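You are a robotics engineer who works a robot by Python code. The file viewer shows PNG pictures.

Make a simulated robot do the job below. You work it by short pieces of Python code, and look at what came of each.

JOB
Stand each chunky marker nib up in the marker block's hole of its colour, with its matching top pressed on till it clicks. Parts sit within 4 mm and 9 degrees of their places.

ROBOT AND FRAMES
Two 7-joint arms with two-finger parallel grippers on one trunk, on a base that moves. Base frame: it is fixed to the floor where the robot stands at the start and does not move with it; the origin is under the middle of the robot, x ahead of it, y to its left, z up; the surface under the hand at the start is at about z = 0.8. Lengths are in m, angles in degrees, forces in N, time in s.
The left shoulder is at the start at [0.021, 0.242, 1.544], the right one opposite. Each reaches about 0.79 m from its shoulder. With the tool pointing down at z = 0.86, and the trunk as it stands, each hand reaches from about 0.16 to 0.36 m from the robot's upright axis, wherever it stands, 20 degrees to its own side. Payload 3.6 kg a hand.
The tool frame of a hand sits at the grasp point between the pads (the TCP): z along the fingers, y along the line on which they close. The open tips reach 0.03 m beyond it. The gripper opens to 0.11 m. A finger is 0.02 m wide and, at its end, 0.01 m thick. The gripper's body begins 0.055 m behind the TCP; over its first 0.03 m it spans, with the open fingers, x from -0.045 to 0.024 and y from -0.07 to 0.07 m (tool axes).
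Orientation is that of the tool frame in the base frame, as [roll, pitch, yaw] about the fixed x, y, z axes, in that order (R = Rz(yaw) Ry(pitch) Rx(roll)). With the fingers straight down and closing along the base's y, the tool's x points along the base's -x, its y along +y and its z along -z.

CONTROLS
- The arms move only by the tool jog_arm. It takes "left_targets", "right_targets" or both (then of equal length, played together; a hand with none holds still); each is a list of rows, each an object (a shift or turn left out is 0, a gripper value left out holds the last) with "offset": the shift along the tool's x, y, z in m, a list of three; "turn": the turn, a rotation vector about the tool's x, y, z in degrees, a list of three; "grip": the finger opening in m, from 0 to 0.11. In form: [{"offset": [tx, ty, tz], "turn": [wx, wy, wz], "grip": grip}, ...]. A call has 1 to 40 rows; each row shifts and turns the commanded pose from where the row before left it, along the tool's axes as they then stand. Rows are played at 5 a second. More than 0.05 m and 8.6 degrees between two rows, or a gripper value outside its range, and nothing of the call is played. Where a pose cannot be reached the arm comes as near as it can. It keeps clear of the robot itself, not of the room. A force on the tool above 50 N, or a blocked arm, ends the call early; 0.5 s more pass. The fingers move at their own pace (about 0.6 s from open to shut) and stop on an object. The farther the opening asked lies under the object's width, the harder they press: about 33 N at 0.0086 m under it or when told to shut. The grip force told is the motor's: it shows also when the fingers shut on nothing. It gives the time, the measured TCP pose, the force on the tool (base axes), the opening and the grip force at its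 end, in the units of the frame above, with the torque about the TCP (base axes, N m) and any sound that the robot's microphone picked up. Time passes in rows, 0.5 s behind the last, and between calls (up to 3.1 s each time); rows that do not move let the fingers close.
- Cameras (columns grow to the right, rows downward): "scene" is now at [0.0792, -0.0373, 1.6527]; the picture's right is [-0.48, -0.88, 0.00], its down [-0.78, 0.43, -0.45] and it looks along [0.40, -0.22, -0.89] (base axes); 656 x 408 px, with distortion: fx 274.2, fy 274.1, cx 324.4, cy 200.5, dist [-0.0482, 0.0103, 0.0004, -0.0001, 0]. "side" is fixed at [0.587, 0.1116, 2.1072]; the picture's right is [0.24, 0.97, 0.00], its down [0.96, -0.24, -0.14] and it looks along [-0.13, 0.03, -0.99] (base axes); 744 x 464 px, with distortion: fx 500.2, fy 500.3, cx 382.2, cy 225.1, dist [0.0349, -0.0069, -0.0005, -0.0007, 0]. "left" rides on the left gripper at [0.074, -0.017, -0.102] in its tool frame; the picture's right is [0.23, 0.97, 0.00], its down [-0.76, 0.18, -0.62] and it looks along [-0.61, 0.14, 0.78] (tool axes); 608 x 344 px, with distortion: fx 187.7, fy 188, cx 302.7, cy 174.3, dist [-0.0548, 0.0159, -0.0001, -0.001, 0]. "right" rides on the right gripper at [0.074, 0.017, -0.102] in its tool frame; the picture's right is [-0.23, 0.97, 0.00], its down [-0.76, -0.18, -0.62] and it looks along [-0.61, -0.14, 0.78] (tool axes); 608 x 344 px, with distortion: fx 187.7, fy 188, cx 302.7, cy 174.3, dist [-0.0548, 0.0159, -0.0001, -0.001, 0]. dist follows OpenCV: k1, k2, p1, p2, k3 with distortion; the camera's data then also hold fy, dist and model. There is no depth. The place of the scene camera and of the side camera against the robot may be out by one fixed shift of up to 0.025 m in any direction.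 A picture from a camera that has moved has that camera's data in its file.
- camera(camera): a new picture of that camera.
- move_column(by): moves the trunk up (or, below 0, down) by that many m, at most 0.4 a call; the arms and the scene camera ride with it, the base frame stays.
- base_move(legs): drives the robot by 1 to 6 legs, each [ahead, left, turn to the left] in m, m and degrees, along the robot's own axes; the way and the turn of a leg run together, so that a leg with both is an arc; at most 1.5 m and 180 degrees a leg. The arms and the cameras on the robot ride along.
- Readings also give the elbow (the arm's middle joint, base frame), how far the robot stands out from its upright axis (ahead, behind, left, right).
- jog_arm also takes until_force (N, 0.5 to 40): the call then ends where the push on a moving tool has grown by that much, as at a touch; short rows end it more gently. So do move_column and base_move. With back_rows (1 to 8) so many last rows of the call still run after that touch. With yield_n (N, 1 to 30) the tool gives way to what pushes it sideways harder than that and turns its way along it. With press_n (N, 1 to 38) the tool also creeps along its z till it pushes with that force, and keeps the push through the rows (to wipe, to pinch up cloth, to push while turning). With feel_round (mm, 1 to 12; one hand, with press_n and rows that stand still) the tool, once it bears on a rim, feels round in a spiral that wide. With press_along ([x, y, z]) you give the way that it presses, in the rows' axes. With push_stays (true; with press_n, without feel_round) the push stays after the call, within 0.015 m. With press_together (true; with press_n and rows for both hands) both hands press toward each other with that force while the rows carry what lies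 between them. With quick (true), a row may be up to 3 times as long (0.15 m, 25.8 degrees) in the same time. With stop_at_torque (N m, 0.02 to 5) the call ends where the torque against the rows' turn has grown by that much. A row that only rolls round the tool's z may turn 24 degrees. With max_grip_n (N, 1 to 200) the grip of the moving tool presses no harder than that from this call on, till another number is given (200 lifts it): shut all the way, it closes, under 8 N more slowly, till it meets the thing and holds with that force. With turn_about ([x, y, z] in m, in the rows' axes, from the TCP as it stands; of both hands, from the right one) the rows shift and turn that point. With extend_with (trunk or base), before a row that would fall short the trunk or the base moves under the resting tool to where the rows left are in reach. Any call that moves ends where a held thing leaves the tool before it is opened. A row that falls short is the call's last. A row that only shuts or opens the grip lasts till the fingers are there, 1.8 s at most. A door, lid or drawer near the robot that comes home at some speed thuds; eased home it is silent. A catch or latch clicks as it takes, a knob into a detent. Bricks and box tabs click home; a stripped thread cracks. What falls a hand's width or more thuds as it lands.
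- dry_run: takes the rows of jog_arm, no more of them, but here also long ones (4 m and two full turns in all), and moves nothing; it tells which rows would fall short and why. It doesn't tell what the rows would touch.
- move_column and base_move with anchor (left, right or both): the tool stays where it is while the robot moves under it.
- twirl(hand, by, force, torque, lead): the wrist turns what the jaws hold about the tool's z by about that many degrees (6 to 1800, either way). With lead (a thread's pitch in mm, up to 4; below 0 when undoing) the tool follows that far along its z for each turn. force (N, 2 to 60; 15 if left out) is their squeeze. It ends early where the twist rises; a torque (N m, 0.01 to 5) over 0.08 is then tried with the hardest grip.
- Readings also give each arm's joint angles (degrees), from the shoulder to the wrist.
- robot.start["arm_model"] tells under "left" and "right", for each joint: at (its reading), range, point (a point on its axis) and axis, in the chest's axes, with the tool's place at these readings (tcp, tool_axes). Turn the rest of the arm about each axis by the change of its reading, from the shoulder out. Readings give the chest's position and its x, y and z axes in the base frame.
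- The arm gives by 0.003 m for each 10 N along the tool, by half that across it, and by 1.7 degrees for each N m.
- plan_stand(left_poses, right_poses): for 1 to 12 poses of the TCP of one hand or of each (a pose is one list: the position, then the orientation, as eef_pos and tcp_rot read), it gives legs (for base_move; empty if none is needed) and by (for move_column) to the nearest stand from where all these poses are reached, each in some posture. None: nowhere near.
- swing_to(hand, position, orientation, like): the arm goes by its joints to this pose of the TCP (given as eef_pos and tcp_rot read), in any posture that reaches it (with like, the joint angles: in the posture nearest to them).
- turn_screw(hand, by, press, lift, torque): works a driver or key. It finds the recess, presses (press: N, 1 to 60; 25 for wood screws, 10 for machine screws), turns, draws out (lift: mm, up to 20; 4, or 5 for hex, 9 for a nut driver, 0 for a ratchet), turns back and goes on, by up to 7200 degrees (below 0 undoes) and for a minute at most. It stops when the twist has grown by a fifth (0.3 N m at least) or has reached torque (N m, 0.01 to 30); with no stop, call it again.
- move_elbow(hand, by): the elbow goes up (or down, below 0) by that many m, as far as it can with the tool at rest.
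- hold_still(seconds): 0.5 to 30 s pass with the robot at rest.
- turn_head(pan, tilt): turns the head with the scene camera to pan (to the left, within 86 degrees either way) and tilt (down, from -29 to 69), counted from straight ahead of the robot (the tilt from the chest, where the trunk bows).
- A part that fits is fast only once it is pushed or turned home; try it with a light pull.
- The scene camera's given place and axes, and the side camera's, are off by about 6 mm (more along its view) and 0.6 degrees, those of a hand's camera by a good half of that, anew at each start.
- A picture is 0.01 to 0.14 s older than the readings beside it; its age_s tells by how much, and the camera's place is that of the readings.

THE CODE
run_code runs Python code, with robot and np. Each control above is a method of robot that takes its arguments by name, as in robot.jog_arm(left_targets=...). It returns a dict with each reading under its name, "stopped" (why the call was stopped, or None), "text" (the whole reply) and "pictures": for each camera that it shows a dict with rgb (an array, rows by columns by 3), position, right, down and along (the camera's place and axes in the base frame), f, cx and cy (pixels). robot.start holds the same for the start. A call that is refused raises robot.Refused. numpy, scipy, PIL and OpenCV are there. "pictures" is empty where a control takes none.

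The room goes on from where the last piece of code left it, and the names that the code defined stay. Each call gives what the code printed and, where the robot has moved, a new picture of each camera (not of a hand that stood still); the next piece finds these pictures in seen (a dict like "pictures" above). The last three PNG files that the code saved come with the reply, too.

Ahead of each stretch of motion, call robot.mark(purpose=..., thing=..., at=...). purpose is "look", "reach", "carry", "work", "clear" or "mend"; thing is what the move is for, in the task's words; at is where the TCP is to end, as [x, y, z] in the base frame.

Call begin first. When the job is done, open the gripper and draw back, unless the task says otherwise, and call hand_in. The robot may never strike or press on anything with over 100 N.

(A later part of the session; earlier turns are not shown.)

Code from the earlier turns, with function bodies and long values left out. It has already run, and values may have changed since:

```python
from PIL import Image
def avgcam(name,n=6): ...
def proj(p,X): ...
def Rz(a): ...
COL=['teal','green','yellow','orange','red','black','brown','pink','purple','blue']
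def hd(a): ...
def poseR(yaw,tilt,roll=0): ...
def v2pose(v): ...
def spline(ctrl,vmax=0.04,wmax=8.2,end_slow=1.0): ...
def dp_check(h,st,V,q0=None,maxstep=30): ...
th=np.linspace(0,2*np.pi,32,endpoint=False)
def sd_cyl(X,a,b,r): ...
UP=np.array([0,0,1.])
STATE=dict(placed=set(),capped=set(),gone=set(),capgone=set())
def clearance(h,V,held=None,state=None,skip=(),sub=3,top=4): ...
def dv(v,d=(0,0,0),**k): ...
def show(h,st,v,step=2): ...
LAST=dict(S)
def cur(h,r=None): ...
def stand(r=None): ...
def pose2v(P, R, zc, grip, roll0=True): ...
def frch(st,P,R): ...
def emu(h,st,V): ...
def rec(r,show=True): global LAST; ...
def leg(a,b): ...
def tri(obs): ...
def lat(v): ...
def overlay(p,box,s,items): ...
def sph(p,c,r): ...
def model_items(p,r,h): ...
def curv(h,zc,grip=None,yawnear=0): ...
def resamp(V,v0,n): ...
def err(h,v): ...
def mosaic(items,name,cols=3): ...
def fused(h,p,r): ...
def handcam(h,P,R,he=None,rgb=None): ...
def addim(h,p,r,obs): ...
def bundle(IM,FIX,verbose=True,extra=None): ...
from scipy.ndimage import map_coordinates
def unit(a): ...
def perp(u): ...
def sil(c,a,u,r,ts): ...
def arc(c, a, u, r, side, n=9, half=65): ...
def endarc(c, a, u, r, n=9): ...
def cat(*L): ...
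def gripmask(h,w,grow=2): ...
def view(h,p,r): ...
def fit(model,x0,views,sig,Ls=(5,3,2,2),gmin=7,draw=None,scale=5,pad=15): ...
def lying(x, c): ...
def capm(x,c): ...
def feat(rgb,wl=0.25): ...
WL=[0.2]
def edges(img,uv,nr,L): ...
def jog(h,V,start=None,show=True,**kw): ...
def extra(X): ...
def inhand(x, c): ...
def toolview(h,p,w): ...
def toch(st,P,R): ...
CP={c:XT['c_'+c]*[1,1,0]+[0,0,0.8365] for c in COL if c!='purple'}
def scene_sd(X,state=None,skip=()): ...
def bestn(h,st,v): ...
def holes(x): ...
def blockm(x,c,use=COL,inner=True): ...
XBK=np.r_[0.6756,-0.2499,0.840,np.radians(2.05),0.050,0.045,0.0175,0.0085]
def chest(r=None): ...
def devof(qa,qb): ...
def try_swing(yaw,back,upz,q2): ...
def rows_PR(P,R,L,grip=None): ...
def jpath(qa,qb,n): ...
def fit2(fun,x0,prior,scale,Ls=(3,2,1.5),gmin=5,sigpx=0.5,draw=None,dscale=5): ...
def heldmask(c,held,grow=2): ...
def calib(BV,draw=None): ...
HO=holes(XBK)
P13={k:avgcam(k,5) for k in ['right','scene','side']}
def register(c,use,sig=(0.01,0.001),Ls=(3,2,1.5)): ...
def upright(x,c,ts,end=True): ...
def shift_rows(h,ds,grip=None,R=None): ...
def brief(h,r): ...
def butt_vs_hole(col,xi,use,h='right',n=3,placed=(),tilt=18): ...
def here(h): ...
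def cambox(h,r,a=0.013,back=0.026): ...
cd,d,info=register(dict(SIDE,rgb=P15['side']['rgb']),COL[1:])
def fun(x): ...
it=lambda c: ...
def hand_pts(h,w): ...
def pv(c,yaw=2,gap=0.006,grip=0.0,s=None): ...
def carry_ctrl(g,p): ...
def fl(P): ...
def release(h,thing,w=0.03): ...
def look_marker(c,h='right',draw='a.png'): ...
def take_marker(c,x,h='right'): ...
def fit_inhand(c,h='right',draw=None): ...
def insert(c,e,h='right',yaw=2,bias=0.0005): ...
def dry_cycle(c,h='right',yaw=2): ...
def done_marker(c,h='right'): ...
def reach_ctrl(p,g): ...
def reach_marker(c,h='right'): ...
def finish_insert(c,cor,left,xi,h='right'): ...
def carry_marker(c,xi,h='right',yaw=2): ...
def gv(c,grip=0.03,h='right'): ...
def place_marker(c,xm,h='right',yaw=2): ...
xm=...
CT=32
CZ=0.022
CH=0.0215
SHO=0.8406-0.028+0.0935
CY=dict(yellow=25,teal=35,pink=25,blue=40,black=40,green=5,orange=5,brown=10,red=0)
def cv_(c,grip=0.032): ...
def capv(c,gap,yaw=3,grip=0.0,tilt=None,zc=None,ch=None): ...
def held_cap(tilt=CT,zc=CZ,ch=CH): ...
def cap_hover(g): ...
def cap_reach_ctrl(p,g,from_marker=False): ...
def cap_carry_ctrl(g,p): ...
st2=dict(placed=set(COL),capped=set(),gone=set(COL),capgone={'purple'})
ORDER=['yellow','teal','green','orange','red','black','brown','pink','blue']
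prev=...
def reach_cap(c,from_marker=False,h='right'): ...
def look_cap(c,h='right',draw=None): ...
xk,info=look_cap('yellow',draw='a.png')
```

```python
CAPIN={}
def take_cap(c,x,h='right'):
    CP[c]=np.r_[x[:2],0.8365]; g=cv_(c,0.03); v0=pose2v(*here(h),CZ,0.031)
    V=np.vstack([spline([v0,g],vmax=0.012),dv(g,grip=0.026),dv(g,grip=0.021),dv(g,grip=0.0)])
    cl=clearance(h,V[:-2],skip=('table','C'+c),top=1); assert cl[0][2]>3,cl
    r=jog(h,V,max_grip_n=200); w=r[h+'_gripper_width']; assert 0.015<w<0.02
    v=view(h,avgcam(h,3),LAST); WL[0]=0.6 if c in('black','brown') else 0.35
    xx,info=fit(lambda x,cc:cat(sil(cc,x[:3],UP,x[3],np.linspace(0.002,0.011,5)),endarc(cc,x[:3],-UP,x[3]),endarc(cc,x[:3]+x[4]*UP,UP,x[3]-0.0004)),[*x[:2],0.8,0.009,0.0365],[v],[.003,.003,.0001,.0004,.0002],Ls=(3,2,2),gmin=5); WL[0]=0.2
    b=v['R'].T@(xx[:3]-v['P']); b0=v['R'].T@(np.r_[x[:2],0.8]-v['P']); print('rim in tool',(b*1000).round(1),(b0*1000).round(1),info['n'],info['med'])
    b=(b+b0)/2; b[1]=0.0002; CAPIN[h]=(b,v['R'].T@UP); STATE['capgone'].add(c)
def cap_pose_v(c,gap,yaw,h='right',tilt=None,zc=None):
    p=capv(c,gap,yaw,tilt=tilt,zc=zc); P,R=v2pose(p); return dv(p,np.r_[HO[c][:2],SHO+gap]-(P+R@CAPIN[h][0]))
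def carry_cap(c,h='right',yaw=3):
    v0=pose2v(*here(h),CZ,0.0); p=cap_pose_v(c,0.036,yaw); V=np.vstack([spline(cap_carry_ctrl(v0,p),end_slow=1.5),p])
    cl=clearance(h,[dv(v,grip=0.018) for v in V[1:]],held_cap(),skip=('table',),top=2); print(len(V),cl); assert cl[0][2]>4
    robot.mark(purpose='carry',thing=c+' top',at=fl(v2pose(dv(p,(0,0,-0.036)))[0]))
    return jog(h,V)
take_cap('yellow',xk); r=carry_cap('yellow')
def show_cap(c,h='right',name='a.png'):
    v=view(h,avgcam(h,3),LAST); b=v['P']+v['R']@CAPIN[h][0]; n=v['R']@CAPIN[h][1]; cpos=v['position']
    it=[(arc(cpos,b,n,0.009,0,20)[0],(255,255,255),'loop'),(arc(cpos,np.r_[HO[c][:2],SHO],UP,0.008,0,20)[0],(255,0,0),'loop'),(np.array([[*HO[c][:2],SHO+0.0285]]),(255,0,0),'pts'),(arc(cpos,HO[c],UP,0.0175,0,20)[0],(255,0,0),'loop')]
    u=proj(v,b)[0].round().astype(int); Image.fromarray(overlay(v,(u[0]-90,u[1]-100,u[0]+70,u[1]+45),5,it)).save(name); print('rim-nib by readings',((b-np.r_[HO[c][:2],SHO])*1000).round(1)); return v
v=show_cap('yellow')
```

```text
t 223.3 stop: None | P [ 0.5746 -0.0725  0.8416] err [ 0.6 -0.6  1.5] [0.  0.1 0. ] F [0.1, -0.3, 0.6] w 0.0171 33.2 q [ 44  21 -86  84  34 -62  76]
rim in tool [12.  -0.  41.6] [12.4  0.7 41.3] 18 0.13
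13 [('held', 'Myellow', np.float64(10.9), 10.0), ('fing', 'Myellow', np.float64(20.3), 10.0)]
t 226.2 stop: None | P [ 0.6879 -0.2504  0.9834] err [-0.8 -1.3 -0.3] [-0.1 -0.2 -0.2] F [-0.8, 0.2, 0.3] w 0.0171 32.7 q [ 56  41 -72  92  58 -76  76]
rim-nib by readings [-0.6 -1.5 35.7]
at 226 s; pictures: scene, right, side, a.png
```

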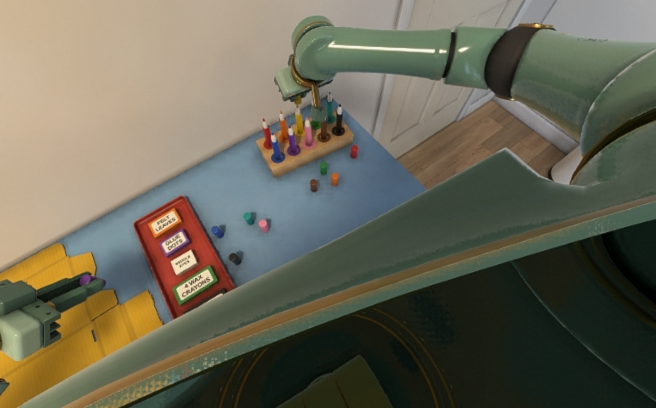

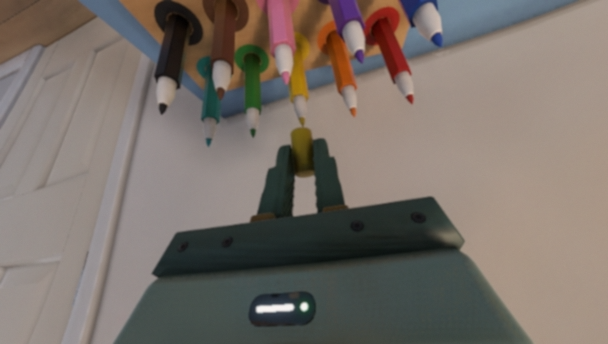

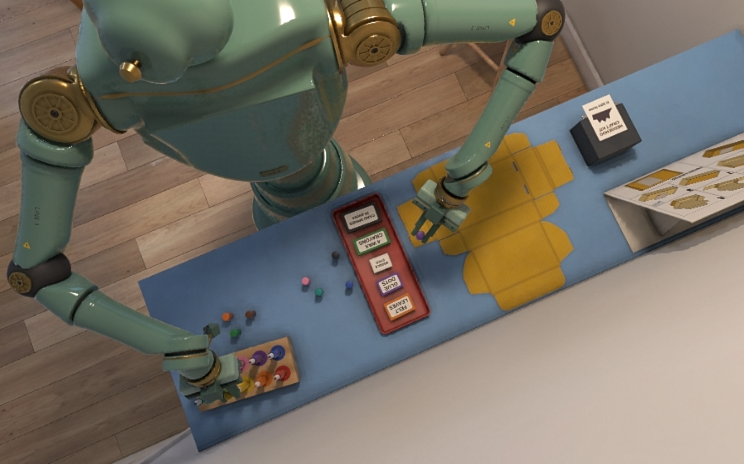

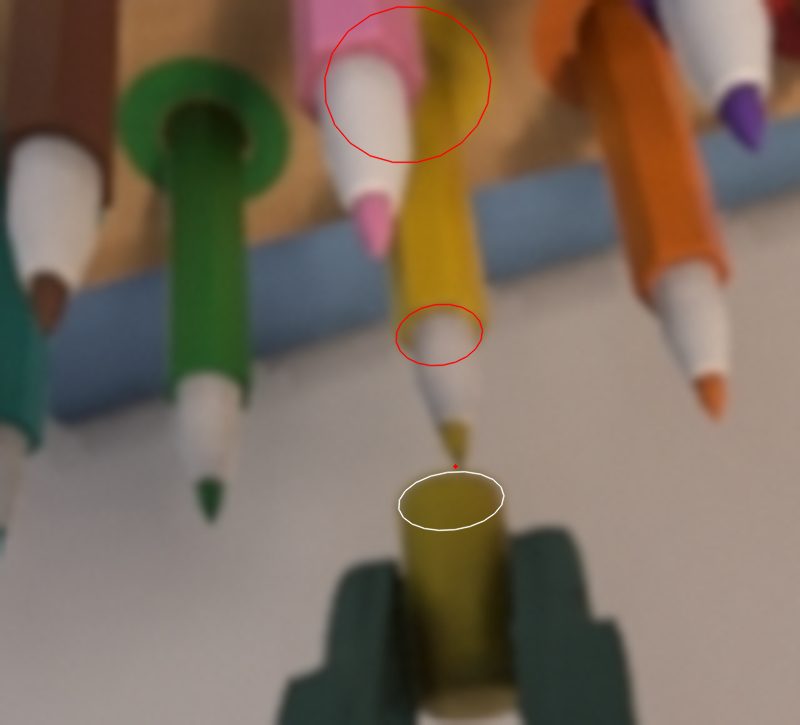

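```python
def nibm(x,c):
    a=np.r_[x[:2],SHO]; L=[sil(c,a,UP,x[2],np.linspace(-0.016,-0.003,5)),arc(c,a,UP,0.006,1,7,50),arc(c,a+0.0205*UP,UP,0.0025,1,3,35)]
    for t,r_ in [(0.0225,0.0021),(0.0245,0.0016),(0.0262,0.0011)]: L.append(sil(c,a,UP,r_*x[3],[t]))
    return cat(*L)
def nib_offset(c,h='right',draw=None):
    v=view(h,avgcam(h,3),LAST); b=v['P']+v['R']@CAPIN[h][0]; v['mask']=heldmask(v,np.array([CAPIN[h][0]+0.009*(np.cos(a)*unit(np.cross(CAPIN[h][1],[0,1,0]))+np.sin(a)*np.array([0,1,0]))+t*CAPIN[h][1] for a in th for t in (0,0.036)]),0)
    WL[0]=0.6; x,info=fit(nibm,[*HO[c][:2],0.008,1],[v],[.002,.002,.0005,.2],Ls=(3,2,1.5),gmin=4,draw=draw,scale=6); WL[0]=0.2
    e=b-np.r_[x[:2],SHO]; print('nib-hole',((x[:2]-HO[c][:2])*1000).round(1),'rim-nib',(e*1000).round(1),info['n'],info['med']); return e
def press_cap(c,e,F=20,h='right',extra=0.011):
    cor=-e[:2]; assert np.linalg.norm(cor)<0.006; gap=e[2]
    a=(gap-0.028)/2; ds=[(*(cor*0.6),-a),(*(cor*0.4),-a)]+[(0,0,-0.0045)]*4+[(0,0,-0.003)]+[(0,0,-0.0015)]*int(np.ceil((0.007+extra)/0.0015))
    robot.mark(purpose='work',thing=c+' top',at=fl(cur(h)[0]-[0,0,gap]))
    r=brief(h,robot.jog_arm(**{h+'_targets':shift_rows(h,ds,0.0)},until_force=F)); P,R=here(h); print('rim above shoulder by readings %.1f'%(((P+R@CAPIN[h][0])[2]-SHO)*1000)); return r
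e=nib_offset('yellow',draw='b.png'); r=press_cap('yellow',e); v=show_cap('yellow')
```

```text
nib-hole [-0.4  0.8] rim-nib [-0.2 -2.2 35.7] 26 0.22
t 230.7 stop: stopped in row 19 (right hand): the force on the tool changed by as much as was asked; the commanded pose now lies on the row's line, as far along as the tool got | P [ 0.6886 -0.2484  0.949 ] F [1.0, 0.2, 2.8] M [-0.03, 0.04, 0.01] w 0.0171 32.9 q [ 53  38 -72  87  53 -71  75]
  >> heard: snap
rim above shoulder by readings 1.3
rim-nib by readings [0.  0.5 1.3]
at 231 s; pictures: scene, right, side, b.png, a.png
```

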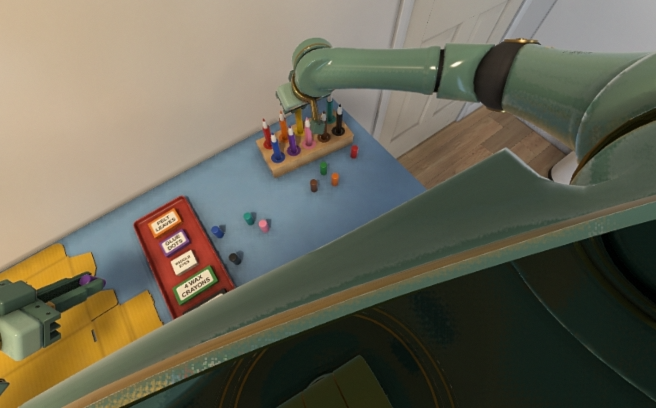

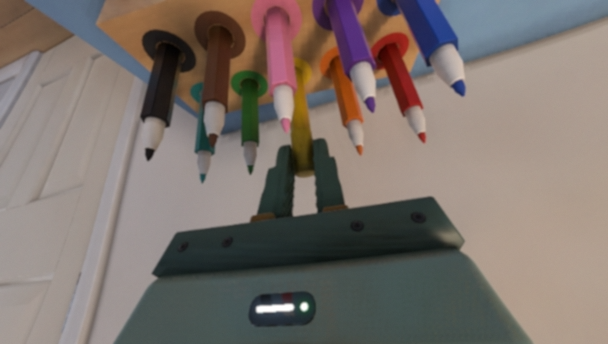

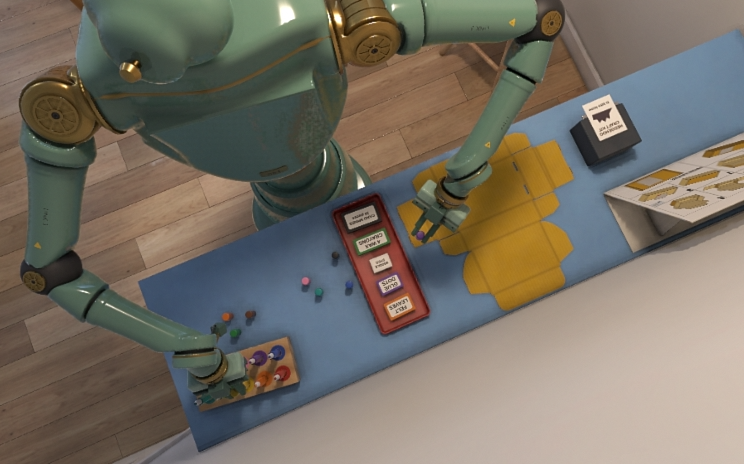

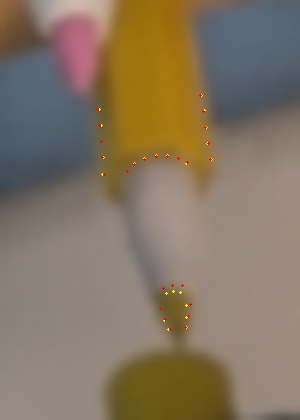

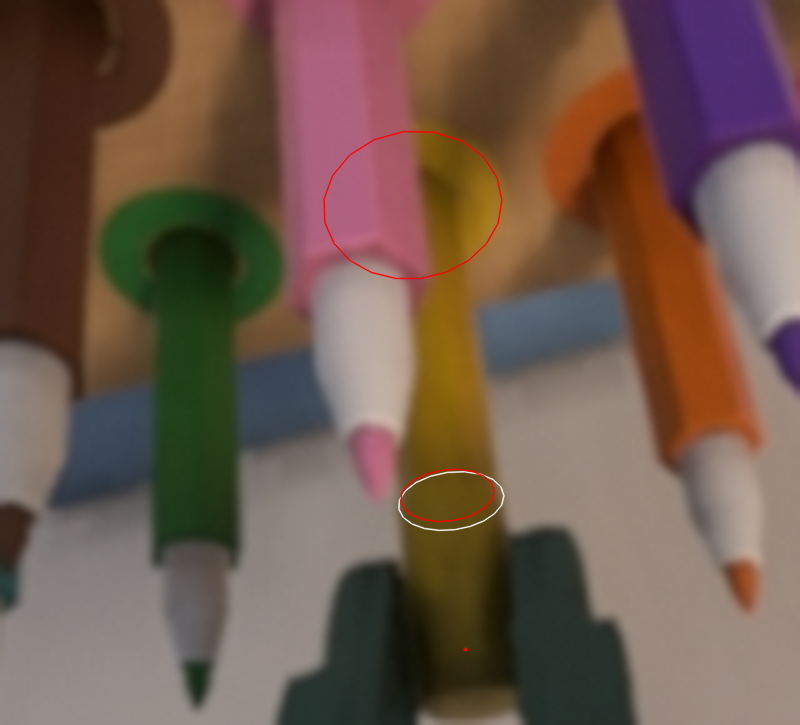

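```python
def pull_cap(c,h='right',name='a.png'):
    p0=avgcam(h,2); robot.mark(purpose='work',thing=c+' top',at=fl(cur(h)[0]+[0,0,0.006]))
    r=brief(h,robot.jog_arm(**{h+'_targets':shift_rows(h,[(0,0,0.003),(0,0,0.003)],0.0)})); p1=avgcam(h,2)
    tv=handcam(h,np.zeros(3),np.eye(3)); b,n=CAPIN[h]; d=tv['position']-b; d=unit(d-(d@n)*n)
    uv=np.vstack([proj(tv,b+0.006*d+np.outer(np.linspace(-0.008,0.003,23),n)+o*np.cross(n,d)) for o in (-0.002,0,0.002)])
    prof=lambda p:np.stack([map_coordinates(p['rgb'][...,k].astype(float),[uv[:,1],uv[:,0]],order=1) for k in range(3)],-1).reshape(3,23,3).mean(0)
    a,bb=prof(p0),prof(p1); ch=np.abs(a-bb).max(); print('largest change below the rim',round(ch),'whitest',round(a.min(1).max()),round(bb.min(1).max()))
    u=proj(tv,b)[0].round().astype(int); box=(u[0]-40,u[1]-75,u[0]+40,u[1]+45)
    if name: mosaic([(p0,box,3),(p1,box,3)],name,2)
    return ch,bb.min(1).max()-a.min(1).max()
pull_cap('yellow')
```

```text
t 232.1 stop: None | P [ 0.6889 -0.2468  0.9518] F [0.0, -1.9, 0.4] M [-0.18, -0.02, -0.04] w 0.0171 32.8 q [ 54  38 -72  88  54 -72  75]
largest change below the rim 5 whitest 18 21
at 232 s; pictures: scene, right, side, a.png
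```

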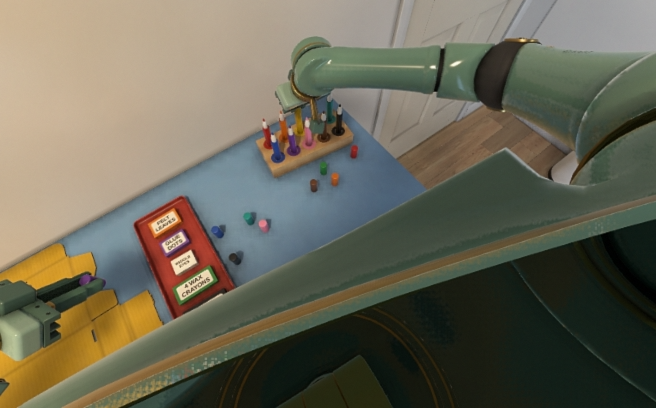

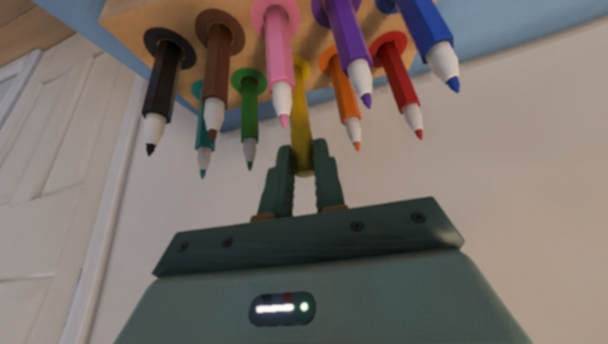

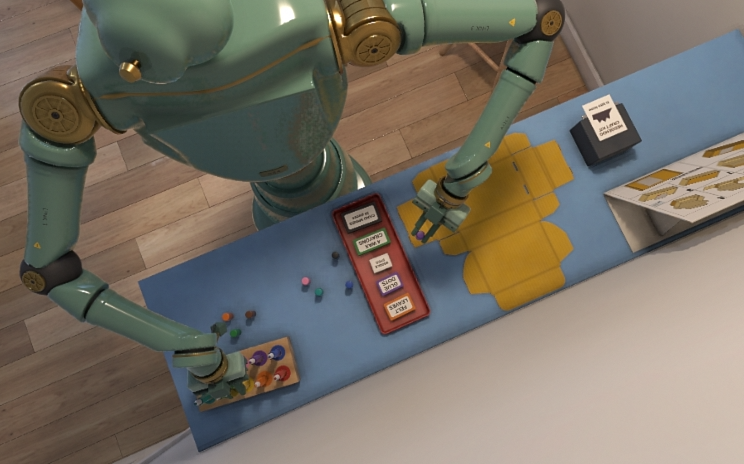

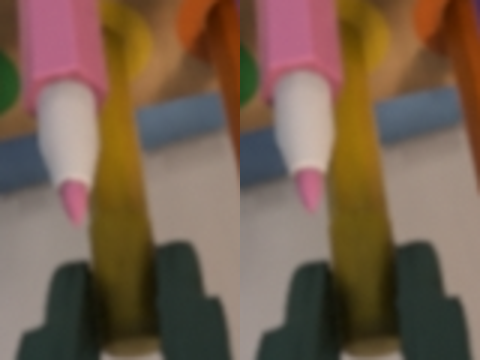

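```python
def set_and_release(c,h='right'):
    robot.mark(purpose='clear',thing=c+' top',at=fl(cur(h)[0]-[0,0,0.0055]))
    r=brief(h,robot.jog_arm(**{h+'_targets':shift_rows(h,[(0,0,-0.003),(0,0,-0.0025),(0,0,0)],0.0)+[{'grip':0.03}]})); STATE['capped'].add(c)
set_and_release('yellow'); r=reach_cap('teal'); xk,info=look_cap('teal')
```

```text
t 234.2 stop: None | P [ 0.6888 -0.2464  0.9471] F [0.8, 1.0, -0.4] M [-0.01, 0.03, 0.01] w 0.0301 0.1 q [ 53  38 -72  87  53 -71  75]
Traceback (most recent call last):
  File "code87", line 5, in <module>
    set_and_release('yellow'); r=reach_cap('teal'); xk,info=look_cap('teal')
                                 ~~~~~~~~~^^^^^^^^
  File "code83", line 4, in reach_cap
    c0=clearance(h,[v0],skip=('table',),top=1)[0][2]; cl=clearance(h,V,skip=('table',),top=2); assert cl[0][2]>min(3,c0-0.7),(c0,cl)
                                                                                                      ^^^^^^^^^^^^^^^^^^^^^^
AssertionError: (np.float64(2.9), [('fing', 'Myellow', np.float64(-0.9), 0.3), ('fing', 'Morange', np.float64(6.4), 0.3)])
at 234 s; pictures: scene, right, side
```

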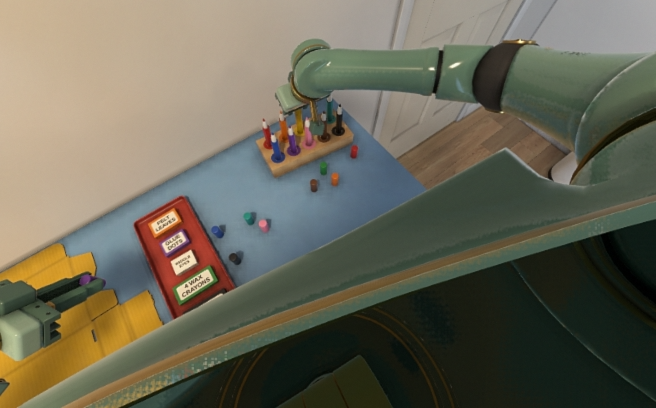

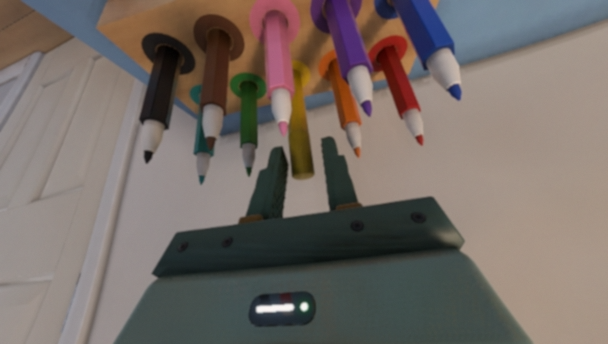

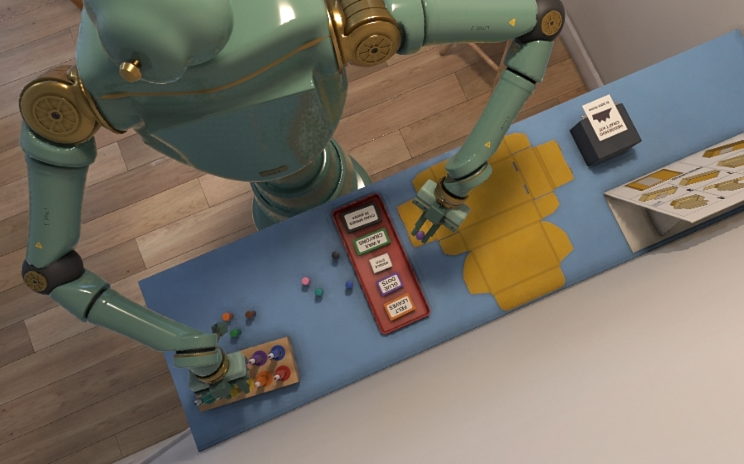

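```python
def cap_reach_ctrl(p,g,from_marker=False):
    hv=cap_hover(g); z=poseR(*p[3:6])[:,2]
    b2=np.r_[0.595,p[1]*.8+g[1]*.2,0.975,p[3]*.8+g[3]*.2,p[4:]]
    return [p,dv(p,-0.02*z),dv(p,-0.048*z),b2,dv(hv,-0.06*poseR(*g[3:6])[:,2]),hv]
def cap_carry_ctrl(g,p):
    return [g,dv(g,(0,0,0.05)),np.r_[min(g[0],0.58),g[1]*.6+p[1]*.4,0.975,(g[3]+p[3])/2,g[4:]],dv(p,(-0.04,0,0.025)),dv(p,(0,0,0.016)),p]
r=reach_cap('teal'); xk,info=look_cap('teal')
```

```text
Traceback (most recent call last):
  File "code88", line 8, in <module>
    r=reach_cap('teal'); xk,info=look_cap('teal')
  File "code83", line 4, in reach_cap
    c0=clearance(h,[v0],skip=('table',),top=1)[0][2]; cl=clearance(h,V,skip=('table',),top=2); assert cl[0][2]>min(3,c0-0.7),(c0,cl)
                                                                                                      ^^^^^^^^^^^^^^^^^^^^^^
AssertionError: (np.float64(2.9), [('fing', 'Myellow', np.float64(2.1), 0.3), ('fing', 'Morange', np.float64(7.9), 0.0)])
at 234 s; pictures: none, as the robot has not moved
```

```python
def cap_reach_ctrl(p,g,from_marker=False):
    hv=cap_hover(g); z=poseR(*p[3:6])[:,2]
    b2=np.r_[0.595,p[1]*.8+g[1]*.2,0.975,p[3]*.8+g[3]*.2,p[4:]]
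    return [p,dv(p,-0.01*z),dv(p,-0.026*z),dv(p,-0.05*z),b2,dv(hv,-0.06*poseR(*g[3:6])[:,2]),hv]
r=reach_cap('teal'); xk,info=look_cap('teal')
```

```text
t 237.0 stop: None | P [ 0.5056 -0.0487  0.8684] err [0.3 0.2 1.1] [ 0.3 -0.1 -0.1] F [-0.1, 0.0, -0.1] w 0.031 0.0 q [ 42  24 -87 100  33 -70  75]
teal top moved by [-0.7 -0.3] [0.0081 0.0365] 32 0.06
at 237 s; pictures: scene, right, side
```

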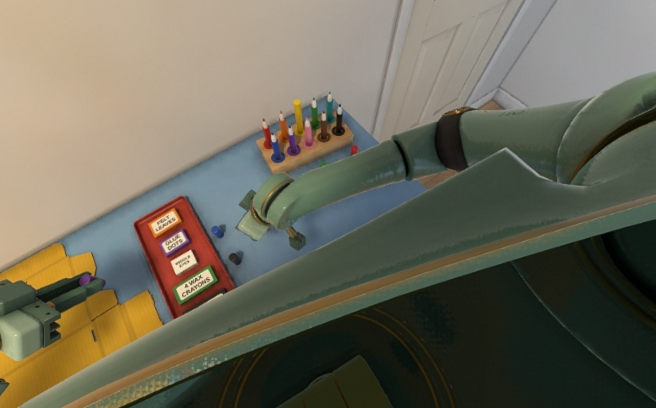

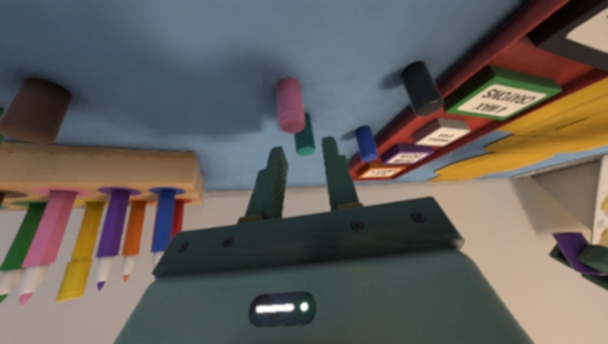

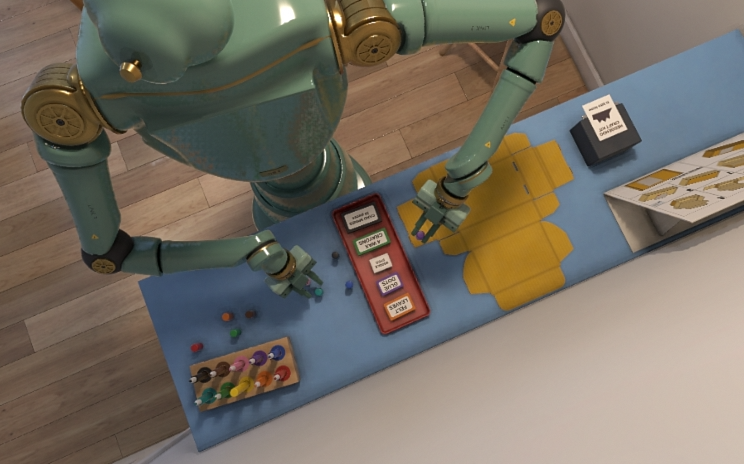

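```python
def do_cap(c,xk,h='right'):
    take_cap(c,xk,h); r=carry_cap(c,h); assert r['stopped'] is None
    e=nib_offset(c,h)
    if np.linalg.norm(e[:2])>0.005 or not 0.031<e[2]<0.041: print('off'); return False
    r=press_cap(c,e,h=h)
    if 'snap' not in r['text'] and 'click' not in r['text']: print('NO SNAP'); show_cap(c,h); return False
    ch,wh=pull_cap(c,h); return wh<15
ok=do_cap('teal',xk); print(ok)
```

```text
t 239.4 stop: None | P [ 0.5191 -0.0407  0.8388] err [ 0.6 -1.3 -1.4] [-0.2  0.1 -0. ] F [-0.6, -0.3, -0.1] w 0.0174 32.7 q [ 41  21 -88  91  32 -64  72]
rim in tool [ 9.7 -0.5 39.6] [10.3  1.5 39.2] 8 0.12
16 [('held', 'Mteal', np.float64(8.0), 13.0), ('fing', 'Mteal', np.float64(17.5), 13.0)]
t 243.0 stop: None | P [ 0.6915 -0.3375  0.9804] err [-0.1  1.6 -0.5] [ 0.  -0.1 -0.1] F [0.5, -0.6, 0.3] w 0.0174 33.0 q [ 54  50 -69  90  62 -66  63]
nib-hole [-1.4 -0.7] rim-nib [ 1.4  2.2 35.6] 26 0.13
t 247.0 stop: None | P [ 0.6904 -0.3396  0.945 ] F [-1.4, 0.3, 18.7] M [0.01, -0.02, 0.03] w 0.0174 33.1 q [ 52  49 -71  86  57 -59  62]
  >> heard: snap
rim above shoulder by readings 0.4
t 247.6 stop: None | P [ 0.6911 -0.339   0.9449] F [-0.6, -0.5, 9.7] M [0.03, -0.08, 0.02] w 0.0174 33.3 q [ 52  49 -71  86  57 -59  62]
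largest change below the rim 3 whitest 22 19
True
at 248 s; pictures: scene, right, side, a.png
```

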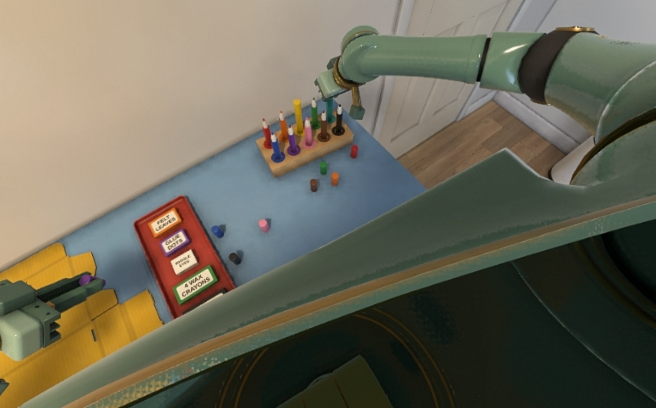

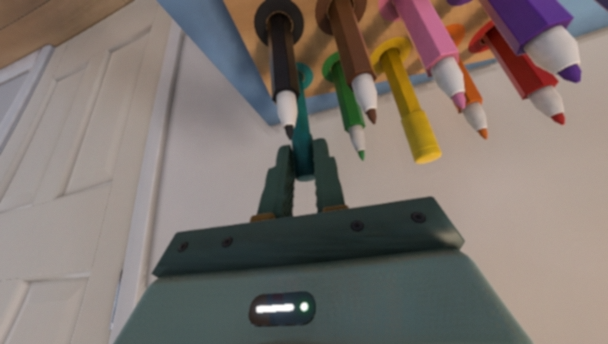

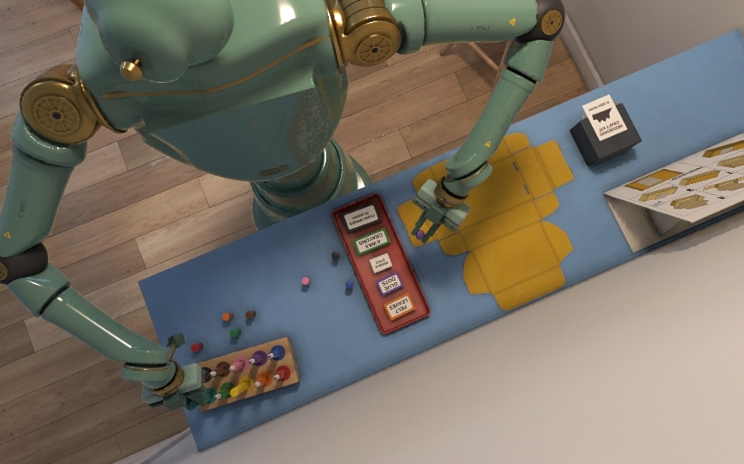

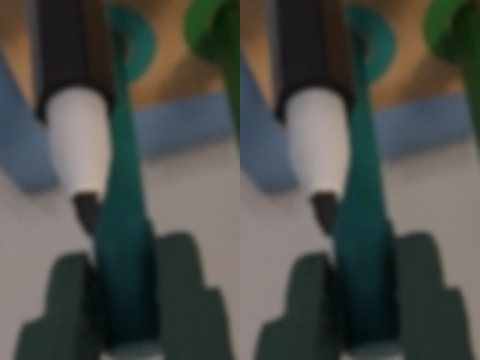

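```python
def pull_cap(c,h='right',name='a.png'):
    p0=avgcam(h,2); z0=here(h)[0][2]; up=0.005+max(0,LAST[h+'_contact_force'][2])/1550; robot.mark(purpose='work',thing=c+' top',at=fl(cur(h)[0]+[0,0,0.005]))
    r=brief(h,robot.jog_arm(**{h+'_targets':shift_rows(h,[(0,0,up*0.55),(0,0,up*0.45)],0.0)})); p1=avgcam(h,2)
    tv=handcam(h,np.zeros(3),np.eye(3)); b,n=CAPIN[h]; d=tv['position']-b; d=unit(d-(d@n)*n)
    uv=np.vstack([proj(tv,b+0.006*d+np.outer(np.linspace(-0.008,0.003,23),n)+o*np.cross(n,d)) for o in (-0.002,0,0.002)])
    prof=lambda p:np.stack([map_coordinates(p['rgb'][...,k].astype(float),[uv[:,1],uv[:,0]],order=1) for k in range(3)],-1).reshape(3,23,3).mean(0)
    a,bb=prof(p0),prof(p1); ch=np.abs(a-bb).max(); print('rose %.1f mm;'%((here(h)[0][2]-z0)*1000),'largest change below the rim',round(ch),'whitest',round(a.min(1).max()),round(bb.min(1).max()))
    u=proj(tv,b)[0].round().astype(int); box=(u[0]-40,u[1]-75,u[0]+40,u[1]+45)
    if name: mosaic([(p0,box,3),(p1,box,3)],name,2)
    return ch,bb.min(1).max()-a.min(1).max()
def set_and_release(c,h='right'):
    robot.mark(purpose='clear',thing=c+' top',at=fl(cur(h)[0]-[0,0,0.005]))
    r=brief(h,robot.jog_arm(**{h+'_targets':shift_rows(h,[(0,0,-0.003),(0,0,-0.002),(0,0,0)],0.0)+[{'grip':0.03}]})); STATE['capped'].add(c)
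_pc=press_cap
def press_cap(c,e,F=18,h='right',extra=0.016): return _pc(c,e,F,h,extra)
ch,wh=pull_cap('teal')
if wh<15:
    set_and_release('teal'); r=reach_cap('green'); xk,info=look_cap('green')
```

```text
t 248.4 stop: None | P [ 0.6906 -0.3397  0.9525] F [0.6, 0.2, -0.1] M [-0.01, -0.03, -0.01] w 0.0174 33.1 q [ 53  49 -71  87  58 -61  62]
rose 7.6 mm; largest change below the rim 5 whitest 22 22
t 249.5 stop: None | P [ 0.6913 -0.3424  0.9481] F [0.4, 0.8, -0.4] M [0.02, 0.03, 0.02] w 0.0306 0.0 q [ 52  49 -71  86  58 -60  62]
t 251.9 stop: None | P [ 0.5445 -0.2568  0.8667] err [-2.2  1.5 -0.6] [-0.3 -0.3 -0. ] F [-0.2, 0.6, 0.1] w 0.0313 0.1 q [ 35  48 -76 105  30 -68  91]
green top moved by [0.2 0.5] [0.0079 0.0362] 42 0.09
at 252 s; pictures: scene, right, side, a.png
```

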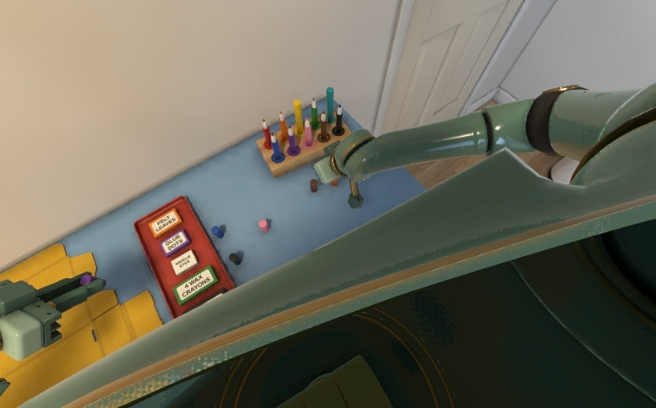

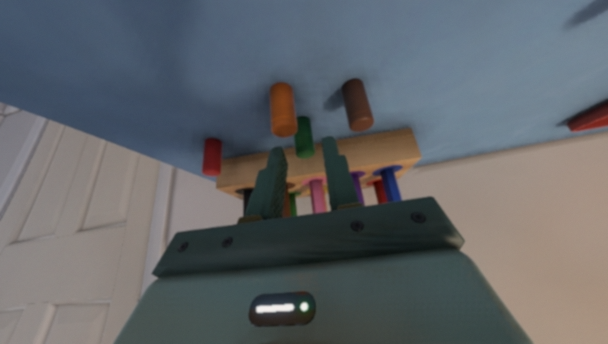

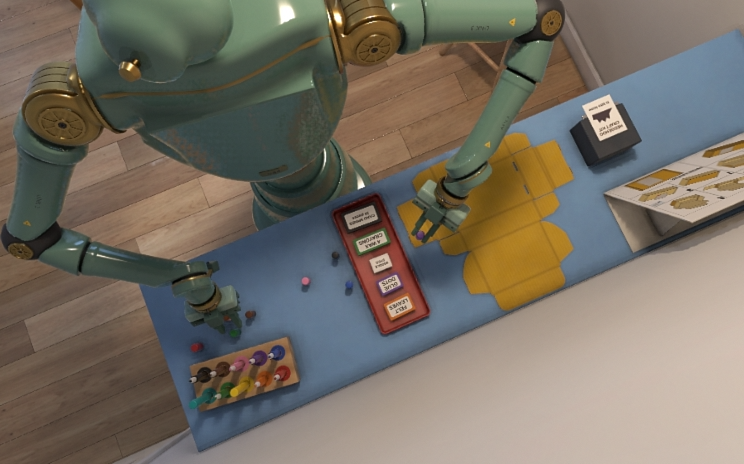

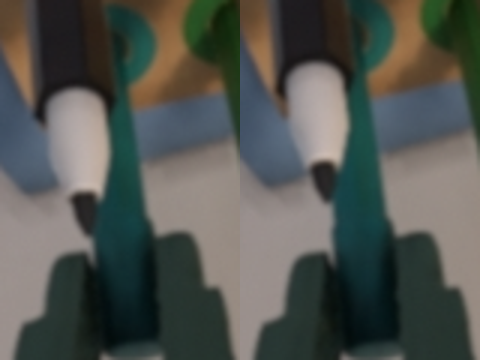

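```python
ZB={}
_pull=pull_cap
def pull_cap(c,h='right',name='a.png'):
    ZB[h]=here(h)[0][2]; return _pull(c,h,name)
def set_and_release(c,h='right'):
    dz=float(np.clip(here(h)[0][2]-ZB[h],0.004,0.008)); robot.mark(purpose='clear',thing=c+' top',at=fl(cur(h)[0]-[0,0,dz]))
    r=rec(robot.jog_arm(**{h+'_targets':shift_rows(h,[(0,0,-dz*0.6),(0,0,-dz*0.4),(0,0,0)],0.0)+[{'grip':0.03}]}),False); STATE['capped'].add(c)
    print('released',r['stopped'],r[h+'_gripper_width'],[l for l in r['text'].split('\n') if 'heard' in l])
def cap_then(c,xk,nxt):
    if do_cap(c,xk):
        set_and_release(c)
        if nxt: reach_cap(nxt); return look_cap(nxt)[0]
    else: print('STOPPED at',c)
xk=cap_then('green',xk,'orange')
```

```text
t 254.4 stop: None | P [ 0.5644 -0.2562  0.8392] err [ 0.6  0.1 -1. ] [0.2 0.2 0.3] F [-0.8, -1.2, 0.1] w 0.0171 32.6 q [ 35  44 -77  96  29 -61  87]
rim in tool [12.7  1.5 38.2] [11.3 -0.2 39.1] 20 0.08
11 [('held', 'Mgreen', np.float64(8.5), 8.0), ('fing', 'Mgreen', np.float64(17.9), 8.0)]
t 256.9 stop: None | P [ 0.6921 -0.2951  0.9807] err [ 0.2 -1.1 -0.6] [ 0.1 -0.   0.1] F [0.6, -0.5, 0.6] w 0.0171 32.9 q [ 54  46 -69  92  60 -71  69]
nib-hole [ 1.5 -0.2] rim-nib [-1.3 -0.8 35.4] 26 0.15
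t 261.1 stop: stopped in row 18 (right hand): the force on the tool changed by as much as was asked; the commanded pose now lies on the row's line, as far along as the tool got | P [ 0.6939 -0.2937  0.9456] F [-2.1, -0.4, 3.7] M [-0.01, 0.22, 0.01] w 0.0171 33.1 q [ 52  43 -71  86  55 -65  67]
  >> heard: snap
rim above shoulder by readings 0.3
t 261.7 stop: None | P [ 0.6945 -0.2956  0.9517] F [-1.7, -0.4, -1.0] M [0.0, 0.2, 0.01] w 0.0171 32.8 q [ 53  43 -70  86  56 -66  67]
rose 6.1 mm; largest change below the rim 5 whitest 29 25
released None 0.0303 []
t 265.4 stop: None | P [ 0.5024 -0.2685  0.8668] err [-1.2  0.7 -0.5] [ 0.1 -0.  -0.4] F [0.4, 0.6, 0.2] w 0.0317 0.1 q [ 30  52 -77 112  26 -69  96]
orange top moved by [-0.6  0.1] [0.0081 0.0366] 42 0.09
at 265 s; pictures: scene, right, side, a.png
```

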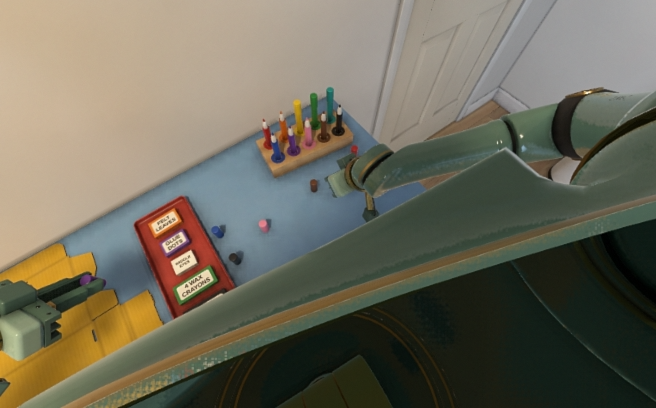

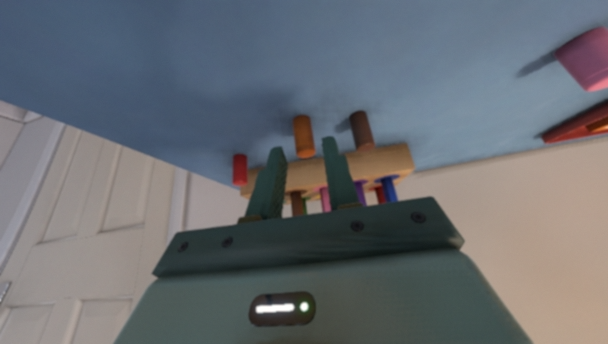

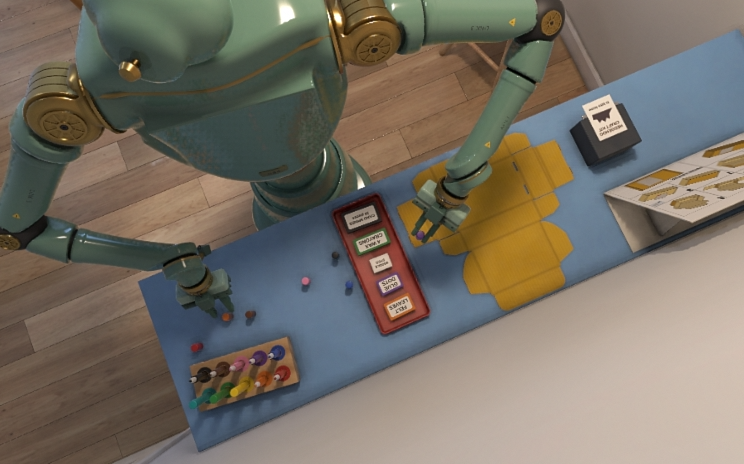

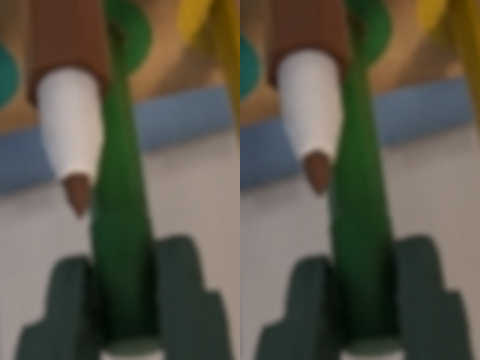

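```python
_no=nib_offset
def nib_offset(c,h='right',draw=None):
    e=_no(c,h,draw); P,R=here(h); e0=P+R@CAPIN[h][0]-np.r_[HO[c][:2],SHO]; f=unit(R[:,2]*[1,1,0])
    return e+0.6*((e0-e)@f)*f
xk=cap_then('orange',xk,'red')
```

```text
t 267.6 stop: None | P [ 0.5219 -0.266   0.8411] err [1.9 1.6 0.9] [-0.1  0.1  0. ] F [-0.7, -0.2, -0.5] w 0.0173 32.8 q [ 32  49 -79 105  24 -64  94]
rim in tool [13.6  0.2 39.9] [13.6 -1.4 39.9] 18 0.05
12 [('held', 'Morange', np.float64(10.4), 9.0), ('fing', 'Morange', np.float64(19.8), 9.0)]
t 270.2 stop: None | P [ 0.6874 -0.2023  0.984 ] err [-1.5  1.7  0.9] [ 0.1 -0.3  0.3] F [-0.1, 0.0, -0.2] w 0.0173 32.9 q [ 55  34 -70  91  56 -81  80]
nib-hole [ 2.3 -1.1] rim-nib [-3.6  2.9 36.9] 26 0.17
t 274.4 stop: stopped in row 18 (right hand): the force on the tool changed by as much as was asked; the commanded pose now lies on the row's line, as far along as the tool got | P [ 0.6897 -0.2067  0.9485] F [-2.4, 2.1, 4.2] M [0.14, 0.11, 0.03] w 0.0173 32.8 q [ 52  32 -70  86  51 -74  77]
  >> heard: snap
rim above shoulder by readings 1.5
t 275.1 stop: None | P [ 0.6887 -0.2066  0.9545] F [-2.4, 1.4, -1.7] M [0.22, 0.02, 0.04] w 0.0173 32.7 q [ 52  33 -70  87  52 -76  77]
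rose 6.0 mm; largest change below the rim 18 whitest 34 22
released None 0.0298 []
t 279.0 stop: None | P [ 0.5567 -0.3525  0.8682] err [-0.7  1.   0.9] [0.2 0.  0.3] F [-0.6, 0.9, -0.6] w 0.0308 0.1 q [ 32  58 -71 102  32 -55  84]
red top moved by [ 0.4 -0.8] [0.0081 0.036 ] 42 0.08
at 279 s; pictures: scene, right, side, a.png
```

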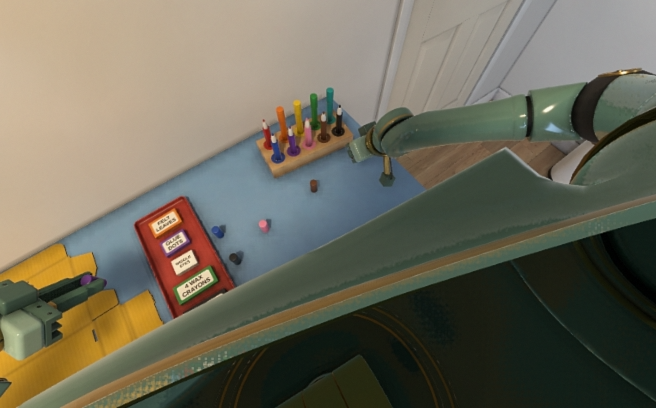

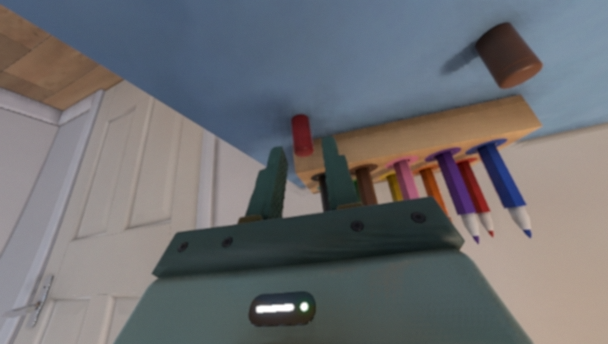

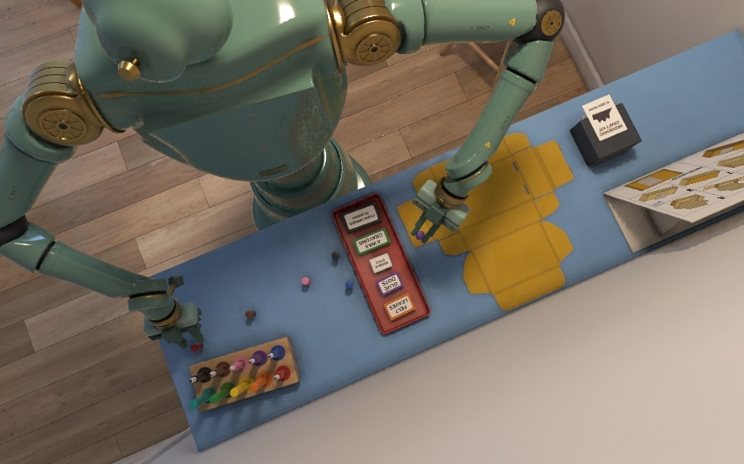

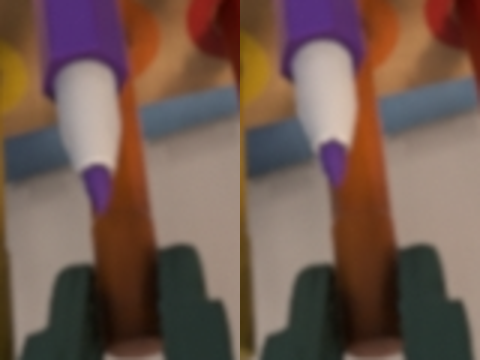

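```python
def block_shift():
    p=avgcam('side',5); a=P13['side']['rgb'].astype(np.float32); b=p['rgb'].astype(np.float32)
    def edge_pts(x,c):
        R_=Rz(np.degrees(x[2])); L=[]
        for p0,p1 in [((-.055,-.09),(-.055,.11)),((.055,-.06),(.055,.11)),((-.045,.12),(.045,.12))]:
            X=np.array([np.r_[x[:2],0.84]+R_@np.r_[np.array(p0)+(np.array(p1)-p0)*t,0] for t in np.linspace(0,1,20)]); L.append((X,np.tile(unit(X[-1]-X[0]),(20,1))))
        return cat(*L)
    o=[fit(edge_pts,[XBK[0],XBK[1],XBK[3]],[dict(cd,rgb=im)],[.01,.01,.1],Ls=(3,2,2),gmin=5)[0] for im in (P13['side']['rgb'],p['rgb'])]
    print('block shift mm',((o[1]-o[0])[:2]*1000).round(1),'deg',np.degrees(o[1][2]-o[0][2]).round(2)); return p
p=block_shift()
```

```text
block shift mm [0.5 0.1] deg 0.07
at 279 s; pictures: none, as the robot has not moved
```

```python
def nib_offset(c,h='right',draw=None):
    e=_no(c,h,draw); P,R=here(h); e0=P+R@CAPIN[h][0]-np.r_[HO[c][:2],SHO]; f=unit(R[:,2]*[1,1,0]); l=np.cross(UP,f)
    return e+0.8*((e0-e)@f)*f+0.3*((e0-e)@l)*l+0.0005*f
xk=cap_then('red',xk,'black')
```

```text
t 281.5 stop: None | P [ 0.574  -0.3553  0.8409] err [-0.7 -1.   0.8] [-0.2  0.2 -0.2] F [-0.7, -0.2, 1.6] w 0.0167 32.9 q [ 34  54 -74  94  31 -51  82]
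rim in tool [10.8  0.4 41.5] [11.1  1.2 41.3] 18 0.07
13 [('held', 'Mred', np.float64(10.2), 10.0), ('fing', 'Mred', np.float64(19.6), 10.0)]
t 284.4 stop: None | P [ 0.6861 -0.1595  0.9819] err [ 2.1 -0.3 -1. ] [ 0.2  0.  -0.1] F [0.9, -0.6, 0.6] w 0.0167 32.9 q [ 55  27 -70  88  55 -85  84]
nib-hole [-1.   0.1] rim-nib [ 3.  -0.4 35. ] 26 0.13
t 288.6 stop: stopped in row 19 (right hand): the force on the tool changed by as much as was asked; the commanded pose now lies on the row's line, as far along as the tool got | P [ 0.6825 -0.1581  0.9475] F [0.6, 0.0, 1.8] M [-0.11, -0.01, -0.03] w 0.0164 33.3 q [ 52  26 -71  84  49 -80  83]
  >> heard: snap
rim above shoulder by readings 0.6
t 289.3 stop: None | P [ 0.6813 -0.1571  0.9523] F [0.8, -0.3, -0.2] M [-0.1, -0.09, -0.01] w 0.0164 32.8 q [ 52  26 -71  85  50 -81  83]
rose 4.7 mm; largest change below the rim 2 whitest 21 22
released None 0.0296 []
t 293.8 stop: None | P [0.4251 0.0111 0.8676] err [-1.6 -0.1  0.3] [-0.1  0.2 -0.1] F [0.1, -0.1, 0.1] w 0.0314 0.1 q [ 37  16 -93 103  30 -80  82]
black top moved by [-1.2 -2.2] [0.0079 0.0376] 42 0.09
at 294 s; pictures: scene, right, side, a.png
```

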